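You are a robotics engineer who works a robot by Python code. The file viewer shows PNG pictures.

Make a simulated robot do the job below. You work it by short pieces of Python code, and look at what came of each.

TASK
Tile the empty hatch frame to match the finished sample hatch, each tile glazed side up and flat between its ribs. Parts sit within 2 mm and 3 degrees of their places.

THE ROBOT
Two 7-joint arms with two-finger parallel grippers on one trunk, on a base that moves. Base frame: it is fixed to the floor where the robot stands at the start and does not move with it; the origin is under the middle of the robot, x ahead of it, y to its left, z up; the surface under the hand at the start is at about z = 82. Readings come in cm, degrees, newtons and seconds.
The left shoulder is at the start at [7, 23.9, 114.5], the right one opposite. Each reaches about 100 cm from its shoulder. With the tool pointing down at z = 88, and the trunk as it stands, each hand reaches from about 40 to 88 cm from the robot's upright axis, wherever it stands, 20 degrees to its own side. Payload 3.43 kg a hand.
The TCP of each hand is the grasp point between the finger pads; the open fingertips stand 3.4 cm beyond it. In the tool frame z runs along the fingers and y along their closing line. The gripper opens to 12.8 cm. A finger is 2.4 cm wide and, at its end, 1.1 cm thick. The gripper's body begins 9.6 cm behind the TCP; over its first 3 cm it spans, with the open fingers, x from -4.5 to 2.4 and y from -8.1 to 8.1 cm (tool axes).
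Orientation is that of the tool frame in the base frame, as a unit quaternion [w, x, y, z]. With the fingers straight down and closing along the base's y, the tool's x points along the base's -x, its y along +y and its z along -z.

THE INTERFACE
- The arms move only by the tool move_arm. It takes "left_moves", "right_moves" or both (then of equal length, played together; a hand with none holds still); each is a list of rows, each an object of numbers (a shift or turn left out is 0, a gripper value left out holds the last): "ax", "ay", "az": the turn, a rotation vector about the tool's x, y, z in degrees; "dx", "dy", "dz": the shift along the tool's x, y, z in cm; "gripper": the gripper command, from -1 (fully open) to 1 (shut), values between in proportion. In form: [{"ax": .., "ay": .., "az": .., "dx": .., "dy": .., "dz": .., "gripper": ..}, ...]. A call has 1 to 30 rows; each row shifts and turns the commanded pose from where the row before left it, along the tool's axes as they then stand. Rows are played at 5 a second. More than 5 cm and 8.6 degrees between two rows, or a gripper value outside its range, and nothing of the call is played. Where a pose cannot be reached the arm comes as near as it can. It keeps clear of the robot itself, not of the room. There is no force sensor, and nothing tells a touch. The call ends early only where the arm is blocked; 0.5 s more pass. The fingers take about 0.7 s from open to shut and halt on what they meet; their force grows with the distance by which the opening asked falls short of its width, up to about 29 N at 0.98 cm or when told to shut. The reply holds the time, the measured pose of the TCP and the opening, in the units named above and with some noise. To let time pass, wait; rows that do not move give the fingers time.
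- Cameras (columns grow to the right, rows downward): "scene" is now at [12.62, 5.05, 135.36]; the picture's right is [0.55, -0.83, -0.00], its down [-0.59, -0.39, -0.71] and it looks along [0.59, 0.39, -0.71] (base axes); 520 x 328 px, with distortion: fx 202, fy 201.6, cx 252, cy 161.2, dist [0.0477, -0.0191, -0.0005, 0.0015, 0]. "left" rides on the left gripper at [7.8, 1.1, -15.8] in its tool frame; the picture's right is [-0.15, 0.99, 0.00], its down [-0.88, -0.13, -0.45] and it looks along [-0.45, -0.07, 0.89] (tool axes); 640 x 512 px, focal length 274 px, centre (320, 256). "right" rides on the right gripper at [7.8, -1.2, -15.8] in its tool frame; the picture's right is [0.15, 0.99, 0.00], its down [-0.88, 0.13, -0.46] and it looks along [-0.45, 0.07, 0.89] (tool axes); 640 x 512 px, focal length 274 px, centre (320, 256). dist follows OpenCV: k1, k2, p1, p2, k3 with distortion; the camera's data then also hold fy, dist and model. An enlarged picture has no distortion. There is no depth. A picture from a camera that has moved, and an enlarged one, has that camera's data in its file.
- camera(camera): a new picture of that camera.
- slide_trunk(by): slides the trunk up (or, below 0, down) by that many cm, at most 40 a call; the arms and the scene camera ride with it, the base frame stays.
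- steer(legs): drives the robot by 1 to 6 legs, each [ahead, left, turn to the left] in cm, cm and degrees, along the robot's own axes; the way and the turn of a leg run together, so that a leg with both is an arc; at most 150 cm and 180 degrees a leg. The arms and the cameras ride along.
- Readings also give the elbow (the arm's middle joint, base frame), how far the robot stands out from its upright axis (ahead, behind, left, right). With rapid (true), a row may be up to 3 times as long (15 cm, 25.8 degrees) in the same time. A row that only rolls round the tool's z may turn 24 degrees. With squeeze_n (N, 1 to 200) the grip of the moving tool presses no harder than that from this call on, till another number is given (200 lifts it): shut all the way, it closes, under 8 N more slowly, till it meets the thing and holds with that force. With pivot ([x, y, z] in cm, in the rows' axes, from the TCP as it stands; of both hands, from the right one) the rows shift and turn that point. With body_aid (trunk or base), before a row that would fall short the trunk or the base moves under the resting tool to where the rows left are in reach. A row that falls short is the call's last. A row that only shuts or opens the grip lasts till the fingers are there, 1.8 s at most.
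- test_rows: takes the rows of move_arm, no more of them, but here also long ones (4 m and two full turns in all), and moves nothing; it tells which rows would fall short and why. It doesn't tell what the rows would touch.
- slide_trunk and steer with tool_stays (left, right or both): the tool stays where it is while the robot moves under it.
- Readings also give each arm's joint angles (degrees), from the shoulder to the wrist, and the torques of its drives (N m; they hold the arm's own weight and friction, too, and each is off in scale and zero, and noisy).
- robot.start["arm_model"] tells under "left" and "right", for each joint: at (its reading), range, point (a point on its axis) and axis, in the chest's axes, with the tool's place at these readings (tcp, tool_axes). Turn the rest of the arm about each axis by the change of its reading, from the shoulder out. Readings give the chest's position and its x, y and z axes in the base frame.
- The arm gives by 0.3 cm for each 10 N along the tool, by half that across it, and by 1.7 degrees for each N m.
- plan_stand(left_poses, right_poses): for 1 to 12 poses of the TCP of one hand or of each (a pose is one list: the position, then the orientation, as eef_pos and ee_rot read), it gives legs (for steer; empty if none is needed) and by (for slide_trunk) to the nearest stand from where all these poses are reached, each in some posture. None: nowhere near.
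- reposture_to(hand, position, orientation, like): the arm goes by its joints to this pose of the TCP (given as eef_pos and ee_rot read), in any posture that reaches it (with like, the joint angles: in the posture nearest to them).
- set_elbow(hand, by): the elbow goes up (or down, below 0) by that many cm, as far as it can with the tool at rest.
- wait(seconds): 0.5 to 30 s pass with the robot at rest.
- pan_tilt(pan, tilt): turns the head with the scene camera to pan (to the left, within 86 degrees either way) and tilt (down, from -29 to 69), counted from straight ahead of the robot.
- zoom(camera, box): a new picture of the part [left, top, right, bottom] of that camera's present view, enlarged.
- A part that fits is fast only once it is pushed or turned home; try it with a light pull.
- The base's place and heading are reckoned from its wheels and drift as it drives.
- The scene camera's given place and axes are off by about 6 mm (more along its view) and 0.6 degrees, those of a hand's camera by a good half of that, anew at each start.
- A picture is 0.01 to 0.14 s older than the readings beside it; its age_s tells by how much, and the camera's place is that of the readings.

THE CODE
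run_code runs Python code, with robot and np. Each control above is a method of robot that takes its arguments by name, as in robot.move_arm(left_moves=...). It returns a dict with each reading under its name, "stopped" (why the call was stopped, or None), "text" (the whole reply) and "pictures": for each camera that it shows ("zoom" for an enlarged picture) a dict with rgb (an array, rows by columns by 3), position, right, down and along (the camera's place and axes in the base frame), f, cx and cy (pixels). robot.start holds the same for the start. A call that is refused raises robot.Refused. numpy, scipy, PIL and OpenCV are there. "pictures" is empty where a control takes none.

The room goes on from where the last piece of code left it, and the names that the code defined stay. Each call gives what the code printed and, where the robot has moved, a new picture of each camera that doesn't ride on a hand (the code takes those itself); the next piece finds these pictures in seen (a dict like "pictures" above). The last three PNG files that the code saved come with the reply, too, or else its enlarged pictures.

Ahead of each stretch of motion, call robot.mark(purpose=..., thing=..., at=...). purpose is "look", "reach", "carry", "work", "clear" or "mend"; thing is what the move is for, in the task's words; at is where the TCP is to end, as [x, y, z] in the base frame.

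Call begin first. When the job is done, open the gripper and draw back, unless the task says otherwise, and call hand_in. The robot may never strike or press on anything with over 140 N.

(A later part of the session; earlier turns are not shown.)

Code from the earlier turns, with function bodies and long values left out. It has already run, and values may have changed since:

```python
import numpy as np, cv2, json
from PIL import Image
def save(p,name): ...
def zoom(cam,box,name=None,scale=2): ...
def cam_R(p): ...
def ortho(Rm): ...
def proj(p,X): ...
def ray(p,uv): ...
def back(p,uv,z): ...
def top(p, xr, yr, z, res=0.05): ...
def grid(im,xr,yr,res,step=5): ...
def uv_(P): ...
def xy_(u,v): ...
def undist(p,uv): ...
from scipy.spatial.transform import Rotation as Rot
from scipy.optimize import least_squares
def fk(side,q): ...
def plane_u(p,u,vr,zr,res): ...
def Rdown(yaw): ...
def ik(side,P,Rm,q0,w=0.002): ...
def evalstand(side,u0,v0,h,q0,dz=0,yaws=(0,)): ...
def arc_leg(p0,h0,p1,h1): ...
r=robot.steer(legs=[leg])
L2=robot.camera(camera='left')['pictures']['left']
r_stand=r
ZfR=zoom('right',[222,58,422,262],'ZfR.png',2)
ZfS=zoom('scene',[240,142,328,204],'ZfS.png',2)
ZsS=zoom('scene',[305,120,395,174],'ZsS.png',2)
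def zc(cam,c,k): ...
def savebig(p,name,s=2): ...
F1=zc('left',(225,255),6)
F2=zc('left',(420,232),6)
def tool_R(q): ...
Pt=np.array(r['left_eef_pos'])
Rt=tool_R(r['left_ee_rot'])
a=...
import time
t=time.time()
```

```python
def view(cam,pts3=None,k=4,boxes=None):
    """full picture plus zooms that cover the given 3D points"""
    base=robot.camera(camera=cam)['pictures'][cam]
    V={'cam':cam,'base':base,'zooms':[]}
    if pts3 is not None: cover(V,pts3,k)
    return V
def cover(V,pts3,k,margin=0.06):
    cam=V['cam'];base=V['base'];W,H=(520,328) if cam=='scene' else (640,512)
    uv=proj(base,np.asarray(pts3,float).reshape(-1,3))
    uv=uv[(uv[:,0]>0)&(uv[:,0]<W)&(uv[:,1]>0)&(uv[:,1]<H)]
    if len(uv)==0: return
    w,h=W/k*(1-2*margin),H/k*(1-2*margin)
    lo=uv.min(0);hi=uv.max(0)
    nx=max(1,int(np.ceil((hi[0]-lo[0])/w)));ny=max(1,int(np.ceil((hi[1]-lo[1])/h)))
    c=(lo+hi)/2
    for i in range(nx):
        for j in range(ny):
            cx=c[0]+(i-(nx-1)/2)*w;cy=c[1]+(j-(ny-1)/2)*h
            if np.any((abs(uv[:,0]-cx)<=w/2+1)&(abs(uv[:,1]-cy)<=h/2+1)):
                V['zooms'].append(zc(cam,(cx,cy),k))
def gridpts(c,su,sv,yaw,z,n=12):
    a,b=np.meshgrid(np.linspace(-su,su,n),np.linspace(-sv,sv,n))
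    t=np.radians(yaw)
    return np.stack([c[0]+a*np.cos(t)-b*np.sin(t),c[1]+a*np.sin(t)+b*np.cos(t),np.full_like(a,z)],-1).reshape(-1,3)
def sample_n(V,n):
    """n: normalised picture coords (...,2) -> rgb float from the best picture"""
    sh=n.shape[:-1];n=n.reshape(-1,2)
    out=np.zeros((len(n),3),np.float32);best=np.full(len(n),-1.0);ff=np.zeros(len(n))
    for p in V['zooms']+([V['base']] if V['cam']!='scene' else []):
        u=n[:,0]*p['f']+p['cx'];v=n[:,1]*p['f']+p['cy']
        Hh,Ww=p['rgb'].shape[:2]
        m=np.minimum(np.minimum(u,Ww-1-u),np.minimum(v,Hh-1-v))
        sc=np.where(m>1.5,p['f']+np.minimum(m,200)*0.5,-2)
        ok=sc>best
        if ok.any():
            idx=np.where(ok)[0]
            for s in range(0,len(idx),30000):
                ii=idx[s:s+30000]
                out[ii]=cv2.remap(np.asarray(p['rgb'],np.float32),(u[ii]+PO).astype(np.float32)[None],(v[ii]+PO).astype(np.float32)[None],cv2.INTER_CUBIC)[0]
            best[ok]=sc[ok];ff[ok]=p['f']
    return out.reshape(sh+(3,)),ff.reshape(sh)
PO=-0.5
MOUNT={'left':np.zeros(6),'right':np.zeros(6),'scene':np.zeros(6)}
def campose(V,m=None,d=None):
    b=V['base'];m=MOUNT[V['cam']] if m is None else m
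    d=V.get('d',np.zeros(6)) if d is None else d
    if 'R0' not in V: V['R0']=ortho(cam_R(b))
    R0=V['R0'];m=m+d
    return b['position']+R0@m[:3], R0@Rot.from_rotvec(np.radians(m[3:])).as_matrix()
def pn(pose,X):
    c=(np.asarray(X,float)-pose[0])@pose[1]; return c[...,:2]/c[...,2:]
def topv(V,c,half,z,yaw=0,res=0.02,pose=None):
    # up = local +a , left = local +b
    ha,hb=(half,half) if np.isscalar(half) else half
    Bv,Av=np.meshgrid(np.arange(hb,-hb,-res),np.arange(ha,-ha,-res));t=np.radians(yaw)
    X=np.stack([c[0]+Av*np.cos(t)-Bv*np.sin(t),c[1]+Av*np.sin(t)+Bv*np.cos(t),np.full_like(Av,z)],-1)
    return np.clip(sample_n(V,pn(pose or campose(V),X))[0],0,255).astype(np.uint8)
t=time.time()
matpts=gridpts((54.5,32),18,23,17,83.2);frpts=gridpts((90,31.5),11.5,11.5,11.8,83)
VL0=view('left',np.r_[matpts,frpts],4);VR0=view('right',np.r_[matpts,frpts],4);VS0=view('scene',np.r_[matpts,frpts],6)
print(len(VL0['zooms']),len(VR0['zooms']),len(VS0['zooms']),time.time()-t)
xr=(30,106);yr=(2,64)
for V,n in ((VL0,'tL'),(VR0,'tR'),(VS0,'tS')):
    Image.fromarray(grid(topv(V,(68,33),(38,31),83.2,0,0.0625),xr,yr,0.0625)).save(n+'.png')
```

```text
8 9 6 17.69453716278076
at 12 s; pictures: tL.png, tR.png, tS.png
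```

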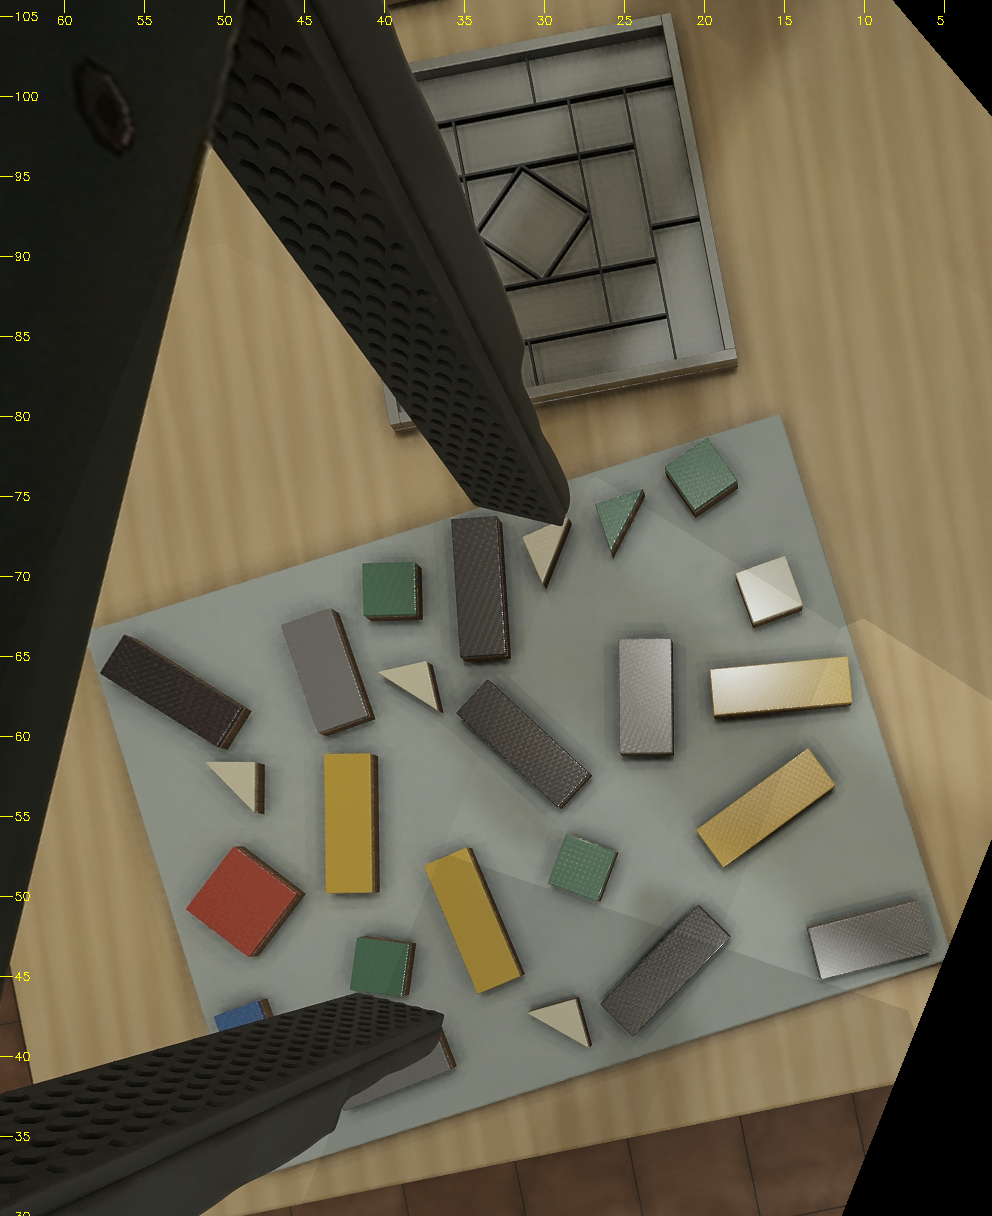

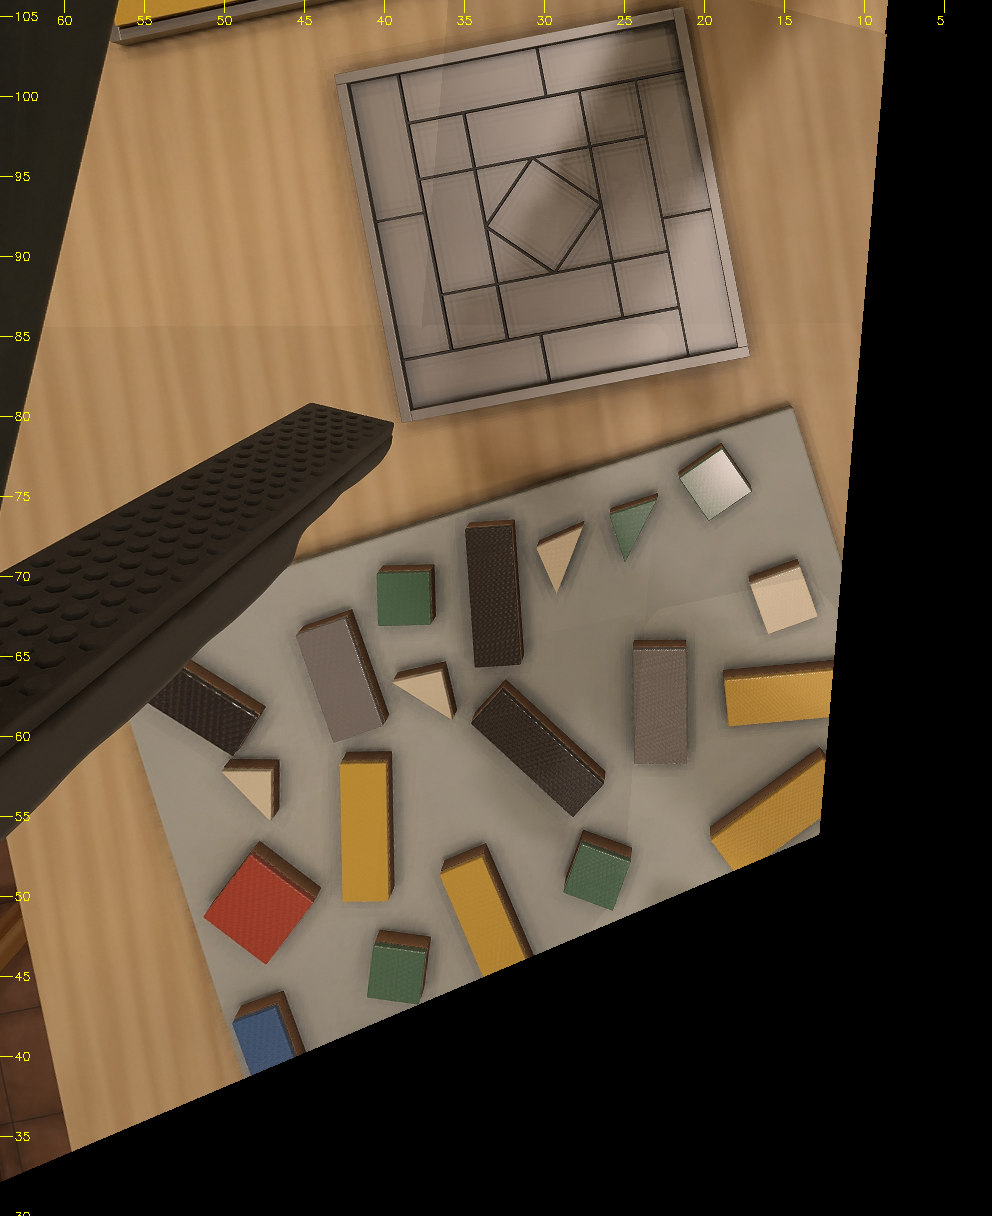

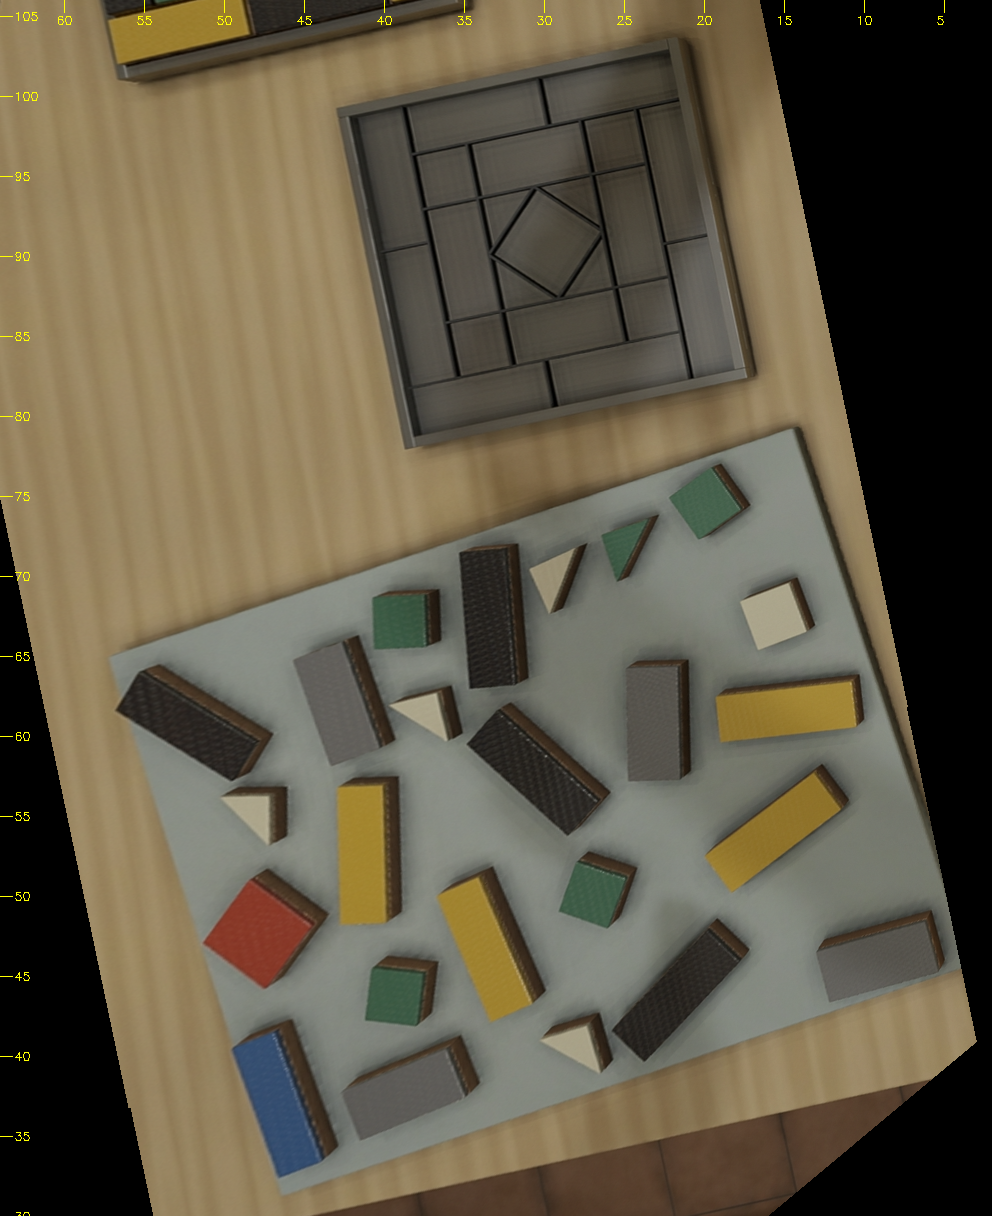

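```python
import scipy.ndimage as ndi
def px2xy(c,rw): return np.array([106-rw*0.0625,64-c*0.0625])
raw={'D1':[(124,636),(243,706),(219,746),(100,673)],'G1':[(281,626),(332,608),(369,716),(319,733)],'N1':[(363,563),(416,563),(416,615),(363,615)],
'D2':[(451,518),(497,516),(505,655),(459,657)],'T1':[(523,539),(568,519),(545,583)],'N2':[(665,471),(709,438),(737,481),(694,512)],
'T2':[(427,661),(379,673),(439,710)],'D3':[(457,713),(488,680),(589,774),(558,807)],'G2':[(620,639),(671,639),(671,753),(620,753)],
'Y1':[(711,669),(849,657),(852,703),(714,715)],'Y2':[(697,831),(809,749),(835,786),(723,867)],'T3':[(255,762),(205,762),(255,812)],
'Y3':[(325,754),(371,754),(372,892),(326,892)],'R1':[(186,908),(235,847),(297,894),(250,956)],'N3':[(357,937),(410,942),(404,995),(351,990)],
'Y4':[(425,866),(468,848),(521,975),(479,993)],'N4':[(566,834),(615,852),(598,901),(548,883)],'D4':[(601,1004),(699,905),(731,937),(633,1036)],
'T4':[(577,998),(528,1013),(589,1046)],'G3':[(808,928),(919,899),(932,950),(821,978)],'G4':[(327,1061),(433,1019),(452,1067),(346,1110)],
'B1':[(215,1017),(259,1002),(305,1133),(261,1148)],'N9':[(736,574),(785,557),(802,605),(753,623)],'T9':[(596,508),(641,489),(613,553)]}
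TILE={}
for n,c in raw.items():
    P=np.array([px2xy(*q) for q in c])
    if len(P)==3:
        mid=(P[1]+P[2])/2; d=P[0]-mid
        TILE[n]=np.r_[(mid+P[0])/2,np.degrees(np.arctan2(d[1],d[0]))-90]   # local +y points to the apex, origin half way between hypotenuse and apex
        print(n,np.linalg.norm(P[1]-P[2]).round(2),np.linalg.norm(d).round(2))
    else:
        e1=(P[1]-P[0]+P[2]-P[3])/2;e2=(P[3]-P[0]+P[2]-P[1])/2
        if np.linalg.norm(e2)>np.linalg.norm(e1): e1,e2=e2,e1
        TILE[n]=np.r_[P.mean(0),np.degrees(np.arctan2(e1[1],e1[0]))]
        print(n,np.linalg.norm(e1).round(2),np.linalg.norm(e2).round(2))
G={'zmat':82.4,'th':0.9,'YL':8.65,'YW':2.88,'GL':7.1,'GW':3.25,'NL':3.3,'RL':4.85,'TH':2.2,
   'fx':92.1,'fy':30.7,'fyaw':11.3,'fz':82.6,'h1':3.65,'h2':7.2,'s':1.5,'h3':10.4,'h4':11.0,'rw':0.12,'rh':0.25,'rimh':0.6,'tx':0.,'ty':0.,'dh':3.65}
def outline(n,g=None):
    g=g or G;k=n[0]
    if k=='T':
        h=g['TH'];return np.array([[-h,-h/2],[h,-h/2],[0,h/2]])
    l,w={'Y':(g['YL'],g['YW']),'D':(g['YL'],g['YW']),'B':(g['YL'],g['YW']),'G':(g['GL'],g['GW']),'N':(g['NL'],g['NL']),'R':(g['RL'],g['RL'])}[k]
    return np.array([[-l,-w],[l,-w],[l,w],[-l,w]])/2
def R2(a): t=np.radians(a);return np.array([[np.cos(t),-np.sin(t)],[np.sin(t),np.cos(t)]])
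def lift(xy,z,g=None):
    g=g or G;xy=np.asarray(xy,float)
    return np.concatenate([xy,(z+g['tx']*(xy[...,0]-75)+g['ty']*(xy[...,1]-30))[...,None]],-1)
clicks={'right':{'G1':(340.5,679),'N1':(403.5,598.5),'D2':(493,596.5),'N2':(715,484.5),'G2':(660,707),'R1':(259,909),'N4':(597,876),'F':(544,215)},
'scene':{'G1':(336.5,704),'N1':(399.5,621.5),'D2':(488,618),'N2':(706,503),'G2':(653.5,723),'R1':(258,934),'N4':(592,894),'G3':(877,961),'D4':(676,995.5),'F':(547,242)},
'left':{n:tuple(np.mean(raw[n],0)) for n in ['G1','N1','D2','N2','G2','R1','N4','G3','D4']}}
clicks['left']['F']=(532,222)
Vs={'left':VL0,'right':VR0,'scene':VS0};names=['G1','N1','D2','N2','G2','R1','N4','G3','D4','F']
obs=[(c,n,pn(campose(Vs[c],np.zeros(6)),np.r_[px2xy(*p),83.2])) for c in clicks for n,p in clicks[c].items()]
sig={'left':[.35]*6,'right':[.35]*6,'scene':[.6,.6,.9,.6,.6,.6]}
def f(x):
    m={c:x[6*i:6*i+6] for i,c in enumerate(Vs)};P=x[20:].reshape(-1,2)
    res=[(pn(campose(Vs[c],m[c]),np.r_[P[names.index(n)],x[19] if n=='F' else x[18]])-o)/0.0015 for c,n,o in obs]
    return np.r_[np.concatenate(res),np.concatenate([m[c]/sig[c] for c in Vs])]
x0=np.r_[np.zeros(18),83.2,82.7,np.concatenate([px2xy(*clicks['left'][n]) for n in names])]
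s=least_squares(f,x0);print(s.x[:20].round(2),np.std(s.fun));print((s.x[20:]-x0[20:]).reshape(-1,2).round(2))
for i,c in enumerate(Vs): MOUNT[c]=s.x[6*i:6*i+6].copy()
ztop=s.x[18];G['zmat']=ztop-G['th'];G['fz']=s.x[19]-0.12;G['fx'],G['fy']=s.x[-2:]
def bn(pose,n,z):
    d=np.concatenate([n,np.ones(n.shape[:-1]+(1,))],-1)@pose[1].T
    return pose[0]+d*((z-pose[0][2])/d[...,2])[...,None]
for n in TILE:
    TILE[n][:2]=bn(campose(VL0),pn(campose(VL0,np.zeros(6)),np.r_[TILE[n][:2],83.2]),ztop)[:2]
```

```text
D1 8.68 2.84
G1 7.12 3.34
N1 3.31 3.25
D2 8.7 2.88
T1 4.25 2.22
N2 3.38 3.17
T2 4.41 2.21
D3 8.62 2.83
G2 7.12 3.19
Y1 8.66 2.88
Y2 8.66 2.8
T3 4.42 2.21
Y3 8.63 2.88
R1 4.93 4.88
N3 3.33 3.33
Y4 8.61 2.88
N4 3.29 3.25
D4 8.71 2.83
T4 4.33 2.28
G3 7.16 3.26
G4 7.14 3.26
B1 8.68 2.91
N9 3.25 3.21
T9 4.37 2.1
[-1.100e-01 -2.100e-01 -4.000e-02  1.000e-01 -1.300e-01 -1.200e-01
  1.400e-01  1.300e-01  1.600e-01 -2.900e-01  1.300e-01  6.000e-02
  3.000e-01 -3.100e-01 -6.400e-01 -4.000e-02  9.000e-01  3.300e-01
  8.414e+01  8.306e+01] 0.34701092354368973
[[-0.18 -0.93]
 [-0.3  -0.81]
 [-0.32 -0.74]
 [-0.38 -0.38]
 [-0.17 -0.5 ]
 [ 0.11 -1.11]
 [ 0.11 -0.61]
 [ 0.2  -0.19]
 [ 0.24 -0.47]
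 [ 0.22 -0.29]]
at 12 s; pictures: none, as the robot has not moved
```

```python
TN=list(TILE.keys())
def ribs(g):
    h1,h2,h3,s,dh=g['h1'],g['h2'],g['h3'],g['s'],g['dh']
    base=[((h1,-h2),(h1,-h1)),((h1,-h1),(h1,-0.5)),((h1,0.5),(h1,h1)),((h1,h1),(h1,h2)),
          ((h2,-h3+0.5),(h2,-h2)),((h2,-h2),(h2,-h1)),((h2,-h1),(h2,-s)),((h2,-s),(h2,h1)),((h2,h1),(h2,h2)),
          ((h2,-s),(h3-0.5,-s)),((dh-0.3,0.3),(0.3,dh-0.3))]
    b=np.array(base,float)
    return np.concatenate([b@R2(90*k).T for k in range(4)])
NR=44
def frame_edges(g):
    rb=ribs(g);t=rb[:,1]-rb[:,0];t/=np.linalg.norm(t,axis=1,keepdims=True);nn=np.stack([t[:,1],-t[:,0]],1)
    Rf=R2(g['fyaw']);c=np.array([g['fx'],g['fy']]);out=[]
    for sg in (1,-1):
        xy=(rb+sg*g['rw']/2*nn[:,None])@Rf.T+c
        out+= [lift(xy,g['fz']+g['rh'],g),lift(xy,g['fz'],g)]
    # rim: outer top, outer bottom, inner top, inner bottom
    for h,zs in ((g['h4'],(g['fz']+g['rimh'],g['ztab'])),(g['h3'],(g['fz']+g['rimh'],g['fz']))):
        b=np.array([[(h,-g['h3']),(h,g['h3'])]]);xy=np.concatenate([b@R2(90*k).T for k in range(4)])@Rf.T+c
        out+=[lift(xy,z,g) for z in zs]
    return np.concatenate(out)
NF=4*NR+16
def tile_edges(n,p,g,z0=None):
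    o=outline(n,g)@R2(p[2]).T+p[:2];e=np.stack([o,np.roll(o,-1,0)],1)
    if len(o)==3: e=np.concatenate([e,e[:1]])
    z0=g['zmat'] if z0 is None else z0
    return np.concatenate([lift(e,z0+g['th'],g),lift(e,z0,g)])
def all_edges(g,T): return np.concatenate([frame_edges(g)]+[tile_edges(n,T[n],g) for n in TN])
G['ztab']=G['fz']-0.4
CAMT={'left':(np.array([7.8,1.1,-15.85]),np.array([[-0.1468,-0.8804,-0.4509],[0.9892,-0.1312,-0.0659],[-0.001,-0.4557,0.8901]])),
      'right':(np.array([7.8,-1.25,-15.7]),np.array([[0.1458,-0.8808,-0.4504],[0.9893,0.1306,0.065],[0.0016,-0.4551,0.8905]]))}
def free_mask(V,n,marg=0.012):
    if V['cam']=='scene': return np.ones(len(n),bool)
    c,Rm=CAMT[V['cam']];m=MOUNT[V['cam']];pose=(c+Rm@m[:3],Rm@Rot.from_rotvec(np.radians(m[3:])).as_matrix())
    w=V.get('open',12.8)/2;ok=np.ones(len(n),bool);polys=[]
    for s in (1,-1):
        polys.append([(x,s*(w+y),z) for x in (-1.25,1.25) for y,z in ((0,3.4),(1.1,3.4),(0,-1),(1.3,-1))])
        polys.append([(x,s*(w+y),z) for x in (-1.3,1.3) for y,z in ((0,-1),(1.9,-1),(0,-9.6),(2.2,-9.6))])
    polys.append([(x,y,-9.6) for x in (-4.5,2.5) for y in (-8.5,8.5)])
    for P in polys:
        h=cv2.convexHull((pn(pose,np.array(P))*1000).astype(np.float32))
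        ok&=np.array([cv2.pointPolygonTest(h,(float(a*1000),float(b*1000)),True)<-marg*1000 for a,b in n],bool)
    return ok
def profiles(V,pose,E,nout,rng,step=0.45,end=0.3,along=0.1):
    Ln=np.linalg.norm(E[1]-E[0]);k=max(2,int((Ln-2*end)/step)+1)
    t=np.linspace(end/Ln,1-end/Ln,k);P=E[0]+t[:,None]*(E[1]-E[0])
    n0=pn(pose,P);tg=pn(pose,E[1])-pn(pose,E[0]);tg/=np.linalg.norm(tg);nr=np.array([tg[1],-tg[0]])
    if nr@(pn(pose,P[k//2]+0.1*nout)-n0[k//2])<0: nr=-nr
    dep=((P-pose[0])@pose[1])[:,2].mean()
    _,ff=sample_n(V,n0);fm=max(ff.max(),200)
    st=0.5/fm;off=np.arange(-int(rng/dep/st)-4,int(rng/dep/st)+5)*st
    al=np.linspace(-along,along,7)/dep
    pts=n0[:,None,None]+off[None,:,None,None]*nr+al[None,None,:,None]*tg
    rgb,ff=sample_n(V,pts)
    ok=(ff.min((1,2))>400)&free_mask(V,n0)
    return n0,nr,off,rgb.mean(2),ok,dep
def subpk(gm,i):
    d=gm[i-1]-2*gm[i]+gm[i+1]
    return i+(0.5*(gm[i-1]-gm[i+1])/d if d<0 else 0)
def meas_sil(V,pose,E,nout,rng,thr=0.45,minc=2.0,**kw):
    n0,nr,off,pr,ok,dep=profiles(V,pose,E,nout,rng,**kw);out=[]
    gm=np.linalg.norm(ndi.gaussian_filter1d(pr,1.2,axis=1,order=1),axis=2)
    for j in np.where(ok)[0]:
        g_=gm[j];pk=[i for i in range(3,len(g_)-3) if g_[i]>=g_[i-1] and g_[i]>g_[i+1] and g_[i]>max(minc,thr*g_[3:-3].max())]
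        if pk: out.append(n0[j]+nr*np.interp(subpk(g_,pk[-1]),np.arange(len(off)),off))
    return out
def sil_index(pose,Ea,Eb,nout):
    m=Ea.mean(0);tg=pn(pose,Ea[1])-pn(pose,Ea[0]);nr=np.array([tg[1],-tg[0]])
    if nr@(pn(pose,m+0.1*nout)-pn(pose,m))<0: nr=-nr
    return 0 if nr@(pn(pose,Eb.mean(0))-pn(pose,m))<0 else 1
def outn(E):
    t=E[1]-E[0];v=np.array([t[1],-t[0],0]);return v/np.linalg.norm(v)
def meas_tile(V,pose,n,E8,rng):
    o=[]
    for i in range(3 if n[0]=='T' else 4):
        no=outn(E8[i]);j=i+4*sil_index(pose,E8[i],E8[i+4],no)
        o+=[(j,q) for q in meas_sil(V,pose,E8[j],no,rng)]
    return o
def meas_ribs(V,pose,E,rng,which=None):
    o=[]
    for i in (range(NR) if which is None else which):
        no=outn(E[i]);ja=i+NR*sil_index(pose,E[i],E[i+NR],no);jb=i+2*NR+NR*sil_index(pose,E[i+2*NR],E[i+3*NR],-no)
        M=(E[ja]+E[jb])/2
        n0,nr,off,pr,ok,dep=profiles(V,pose,M,no,rng+0.2,end=0.5,step=0.6)
        hw=abs(nr@(pn(pose,E[ja].mean(0))-pn(pose,E[jb].mean(0))))/2/(off[1]-off[0])
        gr=ndi.gaussian_filter1d(pr.mean(2),1.2,axis=1,order=1);idx=np.arange(len(off))
        for j in np.where(ok)[0]:
            sc=np.interp(idx+hw,idx,gr[j],right=0)-np.interp(idx-hw,idx,gr[j],left=0);c=int(np.argmax(sc));wd=max(2,int(hw*0.6))
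            a0,a1=int(round(c+hw))-wd,int(round(c+hw))+wd+1;b0,b1=int(round(c-hw))-wd,int(round(c-hw))+wd+1
            if b0<1 or a1>len(off)-1: continue
            a=a0+np.argmax(gr[j][a0:a1]);b=b0+np.argmin(gr[j][b0:b1])
            if gr[j][a]<1.0 or gr[j][b]>-1.0 or a in (a0,a1-1) or b in (b0,b1-1): continue
            o+=[(ja,n0[j]+nr*np.interp(subpk(gr[j],a),idx,off)),(jb,n0[j]+nr*np.interp(subpk(-gr[j],b),idx,off))]
    return o
def measure(V,rng=0.2,tiles=None,frame=True):
    pose=campose(V);E=all_edges(G,TILE);o=[]
    if frame:
        o+=meas_ribs(V,pose,E,rng)
        for k in range(4):
            i=4*NR+k;no=outn(E[i]);j=i+4*sil_index(pose,E[i],E[i+4],no)
            o+=[(j,q) for q in meas_sil(V,pose,E[j],no,rng,step=1.0,end=0.6)]
    for t,n in enumerate(TN):
        if tiles is not None and n not in tiles: continue
        b=NF+8*t;o+=[(b+j,q) for j,q in meas_tile(V,pose,n,E[b:b+8],rng)]
    V['ei']=np.array([a for a,_ in o],int);V['eq']=np.array([b for _,b in o]).reshape(-1,2)
def edge_res(pose,E,ei,eq):
    p=pn(pose,E[ei]);t=p[:,1]-p[:,0];t/=np.linalg.norm(t,axis=1,keepdims=True)
    d=eq-p[:,0];return d[:,0]*t[:,1]-d[:,1]*t[:,0]
def bundle(views,gkeys,dsig=(0.03,0.06),extra=None,verbose=True,cams=('left','right','scene'),sg=0.0006,tn=None):
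    tn=TN if tn is None else tn
    def unpack(x):
        g=dict(G);i=0
        for k in gkeys: g[k]=x[i];i+=1
        T=dict(TILE)
        for n in tn: T[n]=x[i:i+3];i+=3
        m=dict(MOUNT)
        for c in cams: m[c]=x[i:i+6];i+=6
        return g,T,m,x[i:].reshape(-1,6)
    x0=np.r_[[G[k] for k in gkeys],np.concatenate([TILE[n] for n in tn]) if tn else [],np.concatenate([MOUNT[c] for c in cams]) if cams else [],np.concatenate([V.get('d',np.zeros(6)) for V in views])]
    W=[np.ones(len(V['ei'])) for V in views];ds=np.r_[[dsig[0]]*3,[dsig[1]]*3]
    def parts(x):
        g,T,m,d=unpack(x);E=all_edges(g,T)
        rs=[edge_res(campose(V,m[V['cam']],d[i]),E,V['ei'],V['eq']) for i,V in enumerate(views)]
        pri=np.r_[np.concatenate([m[c]/sig[c] for c in MOUNT]),(d/ds).ravel(),g['tx']/0.002,g['ty']/0.002,(x-x0)*0.01]
        if extra: pri=np.r_[pri,extra(g,m)]
        return rs,pri
    def f(x):
        rs,pri=parts(x);return np.r_[np.concatenate([a*w/sg/2 for a,w in zip(rs,W)]),pri]
    x=x0.copy()
    for it,c in enumerate((5,2,1,1,1,1)):
        rs,_=parts(x);W=[1/np.sqrt(1+(a/(sg*c*1.5))**2) for a in rs]
        r0=f(x)
        if it in (0,1,3):
            Wj=W;W=[np.ones(len(a)) for a in rs];rr=f(x)
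            J=np.stack([(f(x+1e-4*e)-rr)/1e-4 for e in np.eye(len(x))],1);W=Wj
        ww=np.r_[np.concatenate(W),np.ones(len(r0)-sum(map(len,W)))];Jw=J*ww[:,None]
        x=x-np.linalg.solve(Jw.T@Jw,Jw.T@r0)
    g,T,m,d=unpack(x);G.update(g);TILE.update({n:T[n].copy() for n in T});MOUNT.update({c:m[c].copy() for c in m})
    for V,dd in zip(views,d): V['d']=dd.copy()
    rs,pri=parts(x);sd=np.sqrt(np.diag(np.linalg.inv(Jw.T@Jw)))
    if verbose:
        print(' '.join('%s=%.3f(%.3f)'%(k,G[k],sd[i]) for i,k in enumerate(gkeys)))
        for c in cams: print(c,MOUNT[c].round(3))
        for V,a in zip(views,rs): print(V['cam'],len(a),'med mrad %.2f'%(np.median(abs(a))*1000),'out %.2f'%np.mean(abs(a)>3*sg),V['d'].round(3))
GK=['zmat','th','YL','YW','GL','GW','NL','RL','TH','fx','fy','fyaw','fz','h1','h2','s','h4','rw','rh','rimh','dh','tx','ty','ztab']
t=time.time()
for rng in (0.35,0.18,0.12):
    for V in (VL0,VR0,VS0): measure(V,rng)
    bundle([VL0,VR0,VS0],GK,verbose=rng<0.2)
print(time.time()-t)
```

```text
zmat=83.514(0.499) th=0.938(0.014) YL=8.455(0.085) YW=2.815(0.029) GL=6.983(0.071) GW=3.218(0.034) NL=3.217(0.033) RL=4.830(0.051) TH=2.169(0.024) fx=92.237(0.309) fy=30.430(0.294) fyaw=10.883(0.215) fz=83.133(0.503) h1=3.658(0.037) h2=7.216(0.073) s=1.581(0.018) h4=10.943(0.110) rw=0.156(0.006) rh=0.294(0.016) rimh=0.577(0.022) dh=3.659(0.038) tx=-0.000(0.002) ty=-0.001(0.002) ztab=82.398(0.510)
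left [-0.126 -0.28  -0.093 -0.025 -0.19  -0.162]
right [ 0.095  0.151  0.233 -0.157  0.305  0.173]
scene [ 0.227 -0.492 -0.622 -0.089  0.927  0.4  ]
left 1037 med mrad 0.10 out 0.04 [-0.001 -0.002 -0.001 -0.001 -0.006 -0.005]
right 1090 med mrad 0.07 out 0.02 [ 0.001  0.001  0.002 -0.005  0.009  0.005]
scene 1175 med mrad 0.10 out 0.05 [ 0.001 -0.001 -0.001 -0.001  0.009  0.004]
zmat=83.513(0.499) th=0.939(0.013) YL=8.453(0.085) YW=2.813(0.029) GL=6.982(0.071) GW=3.215(0.034) NL=3.216(0.033) RL=4.829(0.051) TH=2.168(0.024) fx=92.243(0.309) fy=30.440(0.294) fyaw=10.882(0.215) fz=83.135(0.503) h1=3.658(0.037) h2=7.217(0.073) s=1.581(0.018) h4=10.944(0.110) rw=0.157(0.006) rh=0.293(0.015) rimh=0.577(0.022) dh=3.659(0.038) tx=-0.000(0.002) ty=-0.001(0.002) ztab=82.399(0.510)
left [-0.125 -0.282 -0.09  -0.038 -0.192 -0.162]
right [ 0.095  0.152  0.229 -0.17   0.297  0.17 ]
scene [ 0.234 -0.49  -0.617 -0.083  0.928  0.395]
left 1040 med mrad 0.10 out 0.03 [-0.001 -0.002 -0.001 -0.001 -0.006 -0.005]
right 1091 med mrad 0.07 out 0.02 [ 0.001  0.001  0.002 -0.005  0.009  0.005]
scene 1203 med mrad 0.10 out 0.01 [ 0.001 -0.001 -0.001 -0.001  0.009  0.004]
9.838806867599487
at 12 s; pictures: none, as the robot has not moved
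```

```python
def wrap(a,p=360): return (a+p/2)%p-p/2
def pocket(kind,k,g=None):
    g=g or G;h1,h2,s=g['h1'],g['h2'],g['s'];pit=h2-h1-g['NL']   # joint width
    a=h2+(g['YW']+pit)/2
    if kind=='Y': p=(a,-s-(h2+s)/2,90)
    if kind=='D': p=(a,(h2-s)/2,90)
    if kind=='G': p=((h1+h2)/2,0,90)
    if kind=='N': p=((h1+h2)/2,(h1+h2)/2,0)
    if kind=='R': p=(0,0,45)
    if kind=='T':
        inc=h1-h1*(2-2**.5)/2; rin=g['TH']/(1+2**.5); d=inc+(g['TH']/2-rin)/2**.5; p=(d,d,-45)
    A=g['fyaw']+90*k
    return np.r_[R2(A)@np.array(p[:2])+[g['fx'],g['fy']],wrap(A+p[2])]
def rect(c,yaw,x0,x1,y0,y1): return np.array([[x0,y0],[x1,y0],[x1,y1],[x0,y1]])@R2(yaw).T+np.asarray(c)[:2]
def polydist(A,B):
    if cv2.intersectConvexConvex(A.astype(np.float32),B.astype(np.float32))[0]>1e-6: return 0.
    return min(min(-cv2.pointPolygonTest(B.astype(np.float32),tuple(map(float,a)),True) for a in A),min(-cv2.pointPolygonTest(A.astype(np.float32),tuple(map(float,b)),True) for b in B))
def poly(n,p): return outline(n)@R2(p[2]).T+p[:2]
def width(n,rel):
    o=outline(n)@R2(-rel).T; return o[:,1].max()-o[:,1].min()
def fingers(c,psi,w): return [rect(c,psi,-1.2,1.2,w/2,w/2+1.15),rect(c,psi,-1.2,1.2,-w/2-1.15,-w/2)]
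for n in TN:
    if n in('B1','N9','T9'): continue
    s=''
    for rel in ((0,) if n[0]=='T' else (0,90)):
        F=fingers(TILE[n],TILE[n][2]+rel,width(n,rel)+0.9)
        d=sorted((round(min(polydist(f,poly(m,TILE[m])) for f in F),2),m) for m in TN if m!=n)[:2]
        s+='  rel %d %s'%(rel,d)
    print(n,TILE[n].round(2),s)
ch=np.array(r_stand['chest position']);CA=np.array(r_stand['chest axes']).T
def ikw(P,psi,q0): return ik('left',CA.T@(np.array(P)-ch),CA.T@Rdown(psi),np.array(q0,float))
qn=np.array([71,60,-72,100,83,-92,60.])
for P in [(92,30,87.2),(101,24,87.2),(62,52,87.5),(47,9,87.5),(40,38,87.5),(76,19,87.5)]:
    for psi in (77,137):
        q,e=ikw(P,psi,qn);print(P,psi,q.round(0),round(e,2),(CA@fk('left',q)[2][3]+ch).round(0))
```

```text
D1 [  62.73   52.03 -122.06]   rel 0 [(2.87, 'T3'), (4.52, 'G1')]  rel 90 [(0.24, 'T3'), (3.03, 'G1')]
G1 [  63.95   42.7  -160.82]   rel 0 [(0.0, 'T2'), (1.14, 'N1')]  rel 90 [(0.0, 'Y3'), (2.51, 'N1')]
N1 [ 68.93  38.76 -88.42]   rel 0 [(1.41, 'T2'), (1.63, 'G1')]  rel 90 [(0.32, 'G1'), (0.77, 'D2')]
D2 [  69.07   33.32 -176.12]   rel 0 [(0.4, 'T1'), (0.78, 'N1')]  rel 90 [(0.0, 'D3'), (2.0, 'T2')]
T1 [ 71.68  29.67 -21.3 ]   rel 0 [(0.0, 'D2'), (1.16, 'T9')]
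N2 [ 75.95  19.8  -55.17]   rel 0 [(2.35, 'T9'), (3.03, 'N9')]  rel 90 [(0.22, 'T9'), (5.0, 'N9')]
T2 [  63.62   37.07 -122.13]   rel 0 [(0.15, 'D2'), (0.75, 'G1')]
D3 [  59.53   30.62 -132.75]   rel 0 [(2.97, 'G2'), (3.23, 'D2')]  rel 90 [(0.32, 'T2'), (0.41, 'D2')]
G2 [ 62.41  23.14 180.47]   rel 0 [(0.71, 'Y1'), (2.72, 'D3')]  rel 90 [(2.26, 'D3'), (3.55, 'Y2')]
Y1 [ 63.03  14.93 -84.53]   rel 0 [(0.9, 'Y2'), (0.97, 'N9')]  rel 90 [(0.7, 'G2'), (4.33, 'Y2')]
Y2 [ 55.63  15.84 -53.71]   rel 0 [(2.67, 'Y1'), (3.32, 'G2')]  rel 90 [(1.5, 'D4'), (1.85, 'Y1')]
T3 [  57.61   47.65 -135.47]   rel 0 [(1.39, 'D1'), (1.69, 'R1')]
Y3 [  54.66   41.2  -179.07]   rel 0 [(2.11, 'Y4'), (2.5, 'R1')]  rel 90 [(0.0, 'G1'), (1.1, 'N3')]
R1 [  49.9    47.69 -127.18]   rel 0 [(1.63, 'T3'), (1.73, 'Y3')]  rel 90 [(2.32, 'Y3'), (3.01, 'B1')]
N3 [ 45.93  39.27 172.21]   rel 0 [(1.48, 'Y4'), (1.59, 'G4')]  rel 90 [(0.75, 'G4'), (1.18, 'Y3')]
Y4 [  48.75   33.66 -157.09]   rel 0 [(1.05, 'N3'), (2.11, 'N4')]  rel 90 [(0.63, 'T4'), (2.74, 'Y3')]
N4 [  51.98   27.01 -109.98]   rel 0 [(1.2, 'D3'), (2.92, 'Y4')]  rel 90 [(1.72, 'D3'), (2.82, 'Y4')]
D4 [ 45.72  21.92 -44.42]   rel 0 [(2.88, 'N4'), (3.86, 'T4')]  rel 90 [(0.07, 'T4'), (1.31, 'Y2')]
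T4 [  43.03   27.9  -119.4 ]   rel 0 [(0.24, 'D4'), (2.57, 'Y4')]
G3 [ 47.61   9.5  -75.83]   rel 0 [(5.39, 'Y2'), (6.97, 'D4')]  rel 90 [(3.23, 'D4'), (5.78, 'Y2')]
G4 [ 39.96  38.77 -68.58]   rel 0 [(0.86, 'N3'), (4.82, 'B1')]  rel 90 [(0.99, 'B1'), (1.79, 'Y4')]
(92, 30, 87.2) 77 [ 77.  31. -77. 103.  80. -99.  71.] 0.0 [ 59.  23. 106.]
(92, 30, 87.2) 137 [  74.   30.  -73.  103.   79. -101.  130.] 0.0 [ 59.  23. 105.]
(101, 24, 87.2) 77 [  77.   20.  -78.  104.   80. -100.   83.] 0.0 [ 68.  24. 106.]
(101, 24, 87.2) 137 [  74.   19.  -74.  104.   77. -103.  142.] 0.0 [ 68.  24. 104.]
(62, 52, 87.5) 77 [ 81.  44. -75.  58.  80. -93.  13.] 0.0 [ 50.  20. 110.]
(62, 52, 87.5) 137 [ 80.  44. -73.  58.  78. -94.  73.] 0.0 [ 50.  20. 109.]
(47, 9, 87.5) 77 [ 70. 107. -82. 137.  86. -78.  31.] 0.0 [ 27. -17. 118.]
(47, 9, 87.5) 137 [ 71. 107. -82. 137.  86. -79.  91.] 0.0 [ 27. -17. 118.]
(40, 38, 87.5) 77 [ 72.  75. -71.  80.  85. -91.   4.] 0.0 [ 33.   5. 111.]
(40, 38, 87.5) 137 [ 71.  75. -70.  80.  85. -91.  64.] 0.0 [ 33.   5. 111.]
(76, 19, 87.5) 77 [ 72.  55. -74. 133.  83. -98.  76.] 0.0 [ 43.  15. 107.]
(76, 19, 87.5) 137 [ 70.  55. -72. 133.  83. -99. 136.] 0.0 [ 43.  15. 106.]
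at 12 s; pictures: none, as the robot has not moved
```

```python
import itertools
def plan_kind(tiles,kind,rels,psi0,lo=-35,hi=150):
    sym={'T':360,'N':90,'R':90}.get(kind,180);best=None
    ks=range(4) if kind!='R' else [0]
    for order in itertools.permutations(tiles):
        for pk in itertools.permutations(ks):
            states=[(0,psi0,[])]
            for n,k in zip(order,pk):
                new=[];P=pocket(kind,k)
                for rel in rels:
                    for j in range(-3,4):
                        a=TILE[n][2]+rel+180*j
                        if not lo<=a<=hi: continue
                        for m in range(-8,9):
                            b=a+P[2]-TILE[n][2]+sym*m
                            if not lo<=b<=hi: continue
                            c,_,pl=min(((s[0]+(a-s[1])**2,0,s[2]) for s in states),key=lambda z:z[0])
                            new.append((c+(b-a)**2,b,pl+[(n,k,round(a,1),round(b,1))]))
                states=new
                if not states: break
            if states:
                s=min(states,key=lambda z:z[0])
                if kind=='D' and order[0]!='D3': continue
                if best is None or s[0]<best[0]: best=s
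    return best
PLAN=[];psi=76.8
for kind,rels in (('D',[0]),('Y',[0]),('T',[0]),('R',[0,90]),('G',[90]),('N',[0,90])):
    b=plan_kind([n for n in TN if n[0]==kind and n[1]!='9'],kind,rels,psi);PLAN+=b[2];psi=b[1];print(b[2])
def q_of(Rm):
    q=Rot.from_matrix(Rm).as_quat();return [float(q[3]),float(q[0]),float(q[1]),float(q[2])]
def rows_from(P0,R0,poses,grips=None):
    rows=[]
    for i,(P,Rm) in enumerate(poses):
        d=R0.T@(np.array(P)-P0);a=np.degrees(Rot.from_matrix(R0.T@Rm).as_rotvec())
        row=dict(dx=d[0],dy=d[1],dz=d[2],ax=a[0],ay=a[1],az=a[2])
        if grips is not None and grips[i] is not None: row['gripper']=grips[i]
        rows.append({k:float(v) for k,v in row.items()});P0=np.array(P,float);R0=Rm
    return rows
P0=np.array(r['left_eef_pos']);R0=tool_R(r['left_ee_rot'])
seq=[((59.5,30.6,88),47),((75,30,93),70),((101,30,88),101),((100,22,88),11),((62,52,88),58),((47,9,88),14)]
tr=robot.test_rows(left_moves=rows_from(P0,R0,[(p,Rdown(a)) for p,a in seq]));print(tr['text'])
PR=np.array(r['right_eef_pos']);RR=tool_R(r['right_ee_rot'])
tr=robot.test_rows(right_moves=rows_from(PR,RR,[(np.r_[xy_(131,-2),111],RR)]));print(tr['text'])
```

```text
[('D3', 1, np.float64(47.2), np.float64(10.9)), ('D2', 3, np.float64(3.9), np.float64(10.9)), ('D1', 2, np.float64(57.9), np.float64(100.9)), ('D4', 0, np.float64(135.6), np.float64(100.9))]
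[('Y1', 0, np.float64(95.5), np.float64(100.9)), ('Y2', 2, np.float64(126.3), np.float64(100.9)), ('Y4', 3, np.float64(22.9), np.float64(10.9)), ('Y3', 1, np.float64(0.9), np.float64(10.9))]
[('T3', 2, np.float64(44.5), np.float64(-34.1)), ('T1', 1, np.float64(-21.3), np.float64(55.9)), ('T2', 3, np.float64(57.9), np.float64(55.9)), ('T4', 0, np.float64(60.6), np.float64(145.9))]
[('R1', 0, np.float64(142.8), np.float64(145.9))]
[('G1', 3, np.float64(109.2), np.float64(100.9)), ('G2', 1, np.float64(90.5), np.float64(100.9)), ('G4', 0, np.float64(21.4), np.float64(10.9)), ('G3', 2, np.float64(14.2), np.float64(10.9))]
[('N1', 2, np.float64(1.6), np.float64(10.9)), ('N4', 0, np.float64(-20.0), np.float64(10.9)), ('N2', 1, np.float64(34.8), np.float64(10.9)), ('N3', 3, np.float64(-7.8), np.float64(10.9))]
left hand would fall short: row 3, 4, 5 (row 3: the arm would meet the other arm; short by 20.1 cm and 24.0 degrees; another posture of the arm reaches the last pose; with body_aid the robot looks for a place from which the rows are in reach)
every row is in reach
at 12 s; pictures: scene
```

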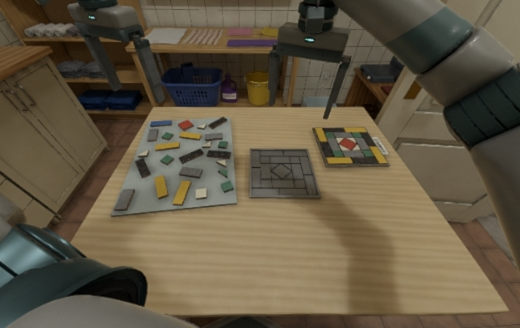

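```python
PRp=np.r_[xy_(131,-2),111]
lr=rows_from(P0,R0,[(p,Rdown(a)) for p,a in seq]);rr=rows_from(PR,RR,[(PRp,RR)]*len(seq))
tr=robot.test_rows(left_moves=lr,right_moves=rr);print(tr['text'],tr.keys())
```

```text
left hand would fall short: row 3, 4, 5 (row 3: joint 1, 2 at its end (1 is at the shoulder); short by 14.9 cm and 18.0 degrees; another posture of the arm reaches the last pose; with body_aid the robot looks for a place from which the rows are in reach) dict_keys(['stopped', 'text', 'left hand would fall short', 'pictures'])
at 12 s; pictures: scene
```

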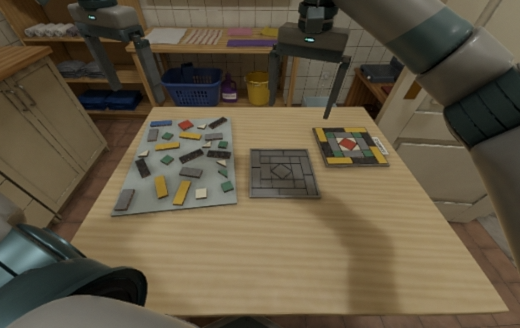

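```python
qs=np.array(r['left_joint angles'])
Pm=np.array([58.5,29.0,100.0]);psim=55
for q0 in ([85,60,-75,100,83,-100,0],[70,60,-60,100,83,-100,0],[95,60,-90,100,83,-100,0]):
    qe,e=ikw(Pm,psim,q0);print(qe.round(0),e,(CA@fk('left',qe)[2][3]+ch).round(0))
    for s in np.linspace(0,1,7):
        t_,R_,_=fk('left',qs+(qe-qs)*s);print('   ',(CA@t_+ch).round(1),(CA@R_)[:,2].round(2))
```

```text
[  88.   72.  -72.  112.   95. -105.   18.] 0.00029698387679964234 [ 34.   7. 115.]
    [ 54.2  24.2 113.7] [-0.  0. -1.]
    [ 47.6  22.  111.1] [ 0.06  0.02 -1.  ]
    [ 45.   20.8 106.7] [ 0.12  0.01 -0.99]
    [ 45.9  21.3 102.2] [ 0.18 -0.02 -0.98]
    [49.3 23.3 99.2] [ 0.18 -0.05 -0.98]
    [54.  26.1 98.4] [ 0.12 -0.05 -0.99]
    [ 58.5  29.  100. ] [ 0. -0. -1.]
[  76.   70.  -57.  112.   93. -110.   19.] 0.00030892501214173986 [ 35.   8. 112.]
    [ 54.2  24.2 113.7] [-0.  0. -1.]
    [ 48.1  22.2 111.2] [ 0.05  0.01 -1.  ]
    [ 45.4  21.1 107.1] [ 0.1  -0.   -0.99]
    [ 45.9  21.5 102.9] [ 0.14 -0.02 -0.99]
    [48.9 23.3 99.8] [ 0.15 -0.05 -0.99]
    [53.4 26.  98.8] [ 0.1  -0.05 -0.99]
    [ 58.5  29.  100. ] [ 0. -0. -1.]
[  99.   73.  -86.  112.   97. -101.   18.] 0.00029323443154073605 [ 34.   7. 117.]
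    [ 54.2  24.2 113.7] [-0.  0. -1.]
    [ 47.3  21.8 110.9] [ 0.07  0.02 -1.  ]
    [ 44.7  20.6 106.1] [ 0.15  0.01 -0.99]
    [ 46.1  21.2 101.4] [ 0.21 -0.02 -0.98]
    [50.  23.4 98.4] [ 0.21 -0.05 -0.98]
    [54.7 26.2 97.9] [ 0.15 -0.05 -0.99]
    [ 58.5  29.  100. ] [ 0. -0. -1.]
at 12 s; pictures: none, as the robot has not moved
```

```python
def ease(n):
    t=np.arange(1,n+1)/n; return t*t*(3-2*t)
robot.mark(purpose='clear',thing='right hand, away from the hatch frame',at=[float(v) for v in PRp])
rr=rows_from(PR,RR,[(PR+(PRp-PR)*s,RR) for s in ease(12)])
r=robot.move_arm(right_moves=rr);print(r['stopped'],r['right_eef_pos'],PRp,r['right_joint angles'])
qe,e=ikw(Pm,psim,[85,60,-75,100,83,-100,0])
robot.mark(purpose='reach',thing='dark border tile',at=[59.5,30.6,87.5])
r=robot.reposture_to(hand='left',position=[float(v) for v in Pm],orientation=q_of(Rdown(psim)),like=[float(v) for v in qe])
print(r['text'])
def lview(pts,k=4):
    V=view('left',pts,k);V['open']=r['left_opening'];V['P']=np.array(r['left_eef_pos']);V['Rt']=tool_R(r['left_ee_rot']);return V
VL0['P']=np.array(r_stand['left_eef_pos']);VL0['Rt']=tool_R(r_stand['left_ee_rot']);VL0['open']=12.81
matpts=gridpts((54.5,32),17,22,17,84.2);frpts=gridpts((G['fx'],G['fy']),11.2,11.2,G['fyaw'],83.5)
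VL1=lview(np.r_[matpts,frpts],3);print(len(VL1['zooms']))
save(VL1['base'],'L.png')
for V in (VL0,VL1): print(V['Rt'].T@(V['base']['position']-V['P']),np.degrees(Rot.from_matrix(ortho(CAMT['left'][1]).T@V['Rt'].T@ortho(cam_R(V['base']))).as_rotvec()))
```

```text
None [128.84, 24.78, 111.14] [128.64062003  24.83124801 111.        ] [109.5, 39.5, -88.4, 91.5, 105.6, -103.3, 54.1]
t: 21.2
left_eef_pos: [58.45, 28.89, 100.05]
left_ee_rot: [0.001, -0.463, 0.886, -0.003]
left_opening: 12.81
left_joint angles: [84.6, 72.1, -68.0, 112.1, 95.1, -106.0, 18.8]
left_joint torques: [14.67, 2.41, 8.53, -0.26, 0.1, -0.07, 0.14]
left_elbow: [34.32, 6.72, 114.17]
right_eef_pos: [128.83, 24.76, 111.21]
right_ee_rot: [0.0, -0.621, 0.784, -0.001]
right_opening: 12.8
right_joint angles: [110.0, 39.6, -89.0, 91.6, 106.0, -103.1, 54.0]
right_joint torques: [24.03, -1.05, 11.61, -0.24, 0.2, 0.1, -0.51]
right_elbow: [147.72, -2.46, 126.64]
trunk travel left (down, up): [-62.5, 31.5]
robot x, y, heading: [90.44, -30.25, 76.8]
stands out: [67.6, 29.9, 71.7, 56.0]
chest position: [91.1, -29.78, 114.42]
chest axes: [[0.229, 0.9734, -0.0038], [-0.9734, 0.229, -0.0008], [0.0001, 0.0039, 1.0]]
head pan, tilt: [25.0, 46.0]
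9
[  7.80098244   1.02160993 -15.90395819] [0.00116131 0.00063624 0.00032117]
[  7.59822563   1.20464772 -15.93019432] [-0.07195725 -0.15930769 -0.04024007]
at 21 s; pictures: scene, L.png
```

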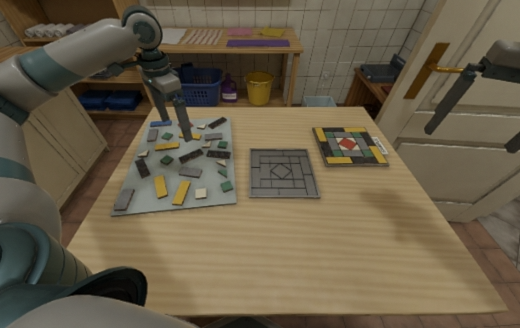

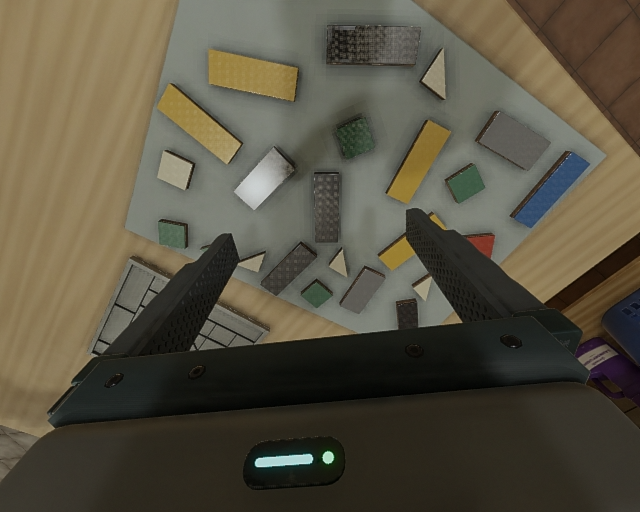

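```python
def locate(V,tiles=None,frame=True,rngs=(0.35,0.15,0.1),verbose=True):
    """camera pose of one view from the known scene"""
    E=all_edges(G,TILE);V.setdefault('d',np.zeros(6))
    for rng in rngs:
        measure(V,rng,tiles,frame)
        f=lambda d:np.r_[edge_res(campose(V,None,d),E,V['ei'],V['eq'])/0.0004,d/0.3]
        V['d']=least_squares(f,V['d'],loss='cauchy',f_scale=1.0+rng*8).x
    a=f(V['d'])[:-6]*0.4
    if verbose: print('locate n',len(a),'med %.2f out %.2f'%(np.median(abs(a)),np.mean(abs(a)>1.5)),V['d'].round(3))
locate(VL1)
bundle([VL0,VR0,VS0,VL1],GK,dsig=(0.1,0.1))
for V in (VL0,VL1):
    c,Rc=campose(V);print(V['Rt'].T@(c-V['P']),np.degrees(Rot.from_matrix(ortho(CAMT['left'][1]).T@V['Rt'].T@Rc).as_rotvec()))
```

```text
locate n 763 med 0.21 out 0.06 [-0.04  -0.038 -0.066  0.031 -0.021  0.048]
zmat=83.458(0.386) th=0.941(0.011) YL=8.463(0.063) YW=2.819(0.021) GL=6.982(0.053) GW=3.207(0.025) NL=3.218(0.024) RL=4.835(0.038) TH=2.172(0.018) fx=92.322(0.263) fy=30.474(0.251) fyaw=10.888(0.218) fz=83.078(0.389) h1=3.663(0.027) h2=7.225(0.054) s=1.583(0.015) h4=10.959(0.082) rw=0.157(0.005) rh=0.292(0.014) rimh=0.587(0.021) dh=3.663(0.028) tx=-0.001(0.002) ty=-0.001(0.002) ztab=82.311(0.393)
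left [-0.175 -0.271 -0.095 -0.029 -0.174 -0.133]
right [ 0.003  0.17   0.239 -0.152  0.302  0.163]
scene [ 0.3   -0.443 -0.636 -0.072  0.91   0.395]
left 1040 med mrad 0.10 out 0.03 [ 0.004 -0.001  0.02  -0.022 -0.002 -0.032]
right 1091 med mrad 0.09 out 0.02 [ 0.     0.014  0.02  -0.012  0.025  0.013]
scene 1203 med mrad 0.10 out 0.01 [ 0.008 -0.012 -0.008 -0.002  0.025  0.011]
left 763 med mrad 0.15 out 0.05 [-0.018 -0.022 -0.027  0.02  -0.012  0.021]
[  8.0992835    0.89248244 -15.84726469] [-0.05017483 -0.17549201 -0.16399917]
[  7.93945309   1.05980907 -15.90579487] [-0.08113503 -0.34520944 -0.15209929]
at 21 s; pictures: none, as the robot has not moved
```

```python
CMD={'P':Pm.copy(),'R':Rdown(psim)};LOG=[]
def gcmd(w): return float(np.clip(1-w/6.4,-1,1))
def play(poses,grips=None,**kw):
    global r
    rows=rows_from(CMD['P'],CMD['R'],poses,grips)
    r=robot.move_arm(left_moves=rows,**kw)
    CMD['P']=np.array(poses[-1][0],float);CMD['R']=poses[-1][1]
    e=np.array(r['left_eef_pos'])-CMD['P'];ea=np.degrees(Rot.from_matrix(tool_R(r['left_ee_rot'])@CMD['R'].T).as_rotvec())
    LOG.append((CMD['P'].copy(),CMD['R'].copy(),{k:v for k,v in r.items() if k!='pictures'}))
    print('t %.1f rows %d stopped %s cmd %s err %s %s open %.2f q %s'%(r['t'],len(rows),r['stopped'],CMD['P'].round(2),e.round(2),ea.round(2),r['left_opening'],np.round(r['left_joint angles']).astype(int)))
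    if r['stopped'] or 'short' in r['text']: print(r['text']); raise RuntimeError('stopped')
    return r
def line(P1,R1,n,P0=None,R0=None):
    P0=CMD['P'] if P0 is None else P0;R0=CMD['R'] if R0 is None else R0
    rv=Rot.from_matrix(R1@R0.T).as_rotvec()
    return [(P0+(np.array(P1)-P0)*s,Rot.from_rotvec(rv*s).as_matrix()@R0) for s in ease(n)]
ZT=G['zmat']+G['th']
p=TILE['D3'];psi=wrap(p[2]-47,180)+47
robot.mark(purpose='reach',thing='dark border tile',at=[float(p[0]),float(p[1]),float(ZT+3.05)])
play(line([p[0],p[1],ZT+3.4+2.0],Rdown(psi),7),[gcmd(3.8)]*7)
VL2=lview(gridpts(p,11,13,psi,84.2),3);locate(VL2)
Pt=VL2['P'];Rt=VL2['Rt']
F3=zc('left',tuple(proj(VL2['base'],Pt+Rt@np.array([-0.3,0,3.4]))),6)
savebig(F3,'F3.png');save(VL2['base'],'L.png')
c,Rc=campose(VL2);print(Rt.T@(VL2['base']['position']-Pt),Rt.T@(c-Pt))
```

```text
t 23.0 rows 7 stopped None cmd [59.57 30.65 89.8 ] err [ 0.06 -0.18  0.06] [-0.16 -0.2  -0.06] open 3.81 q [ 75  71 -73 111  86 -94  10]
locate n 515 med 0.21 out 0.10 [ 0.023  0.06  -0.181  0.071 -0.041 -0.053]
[  7.63228875   1.21059041 -15.83734003] [  7.96483841   1.1059756  -15.98661772]
at 23 s; pictures: scene, F3.png, L.png
```

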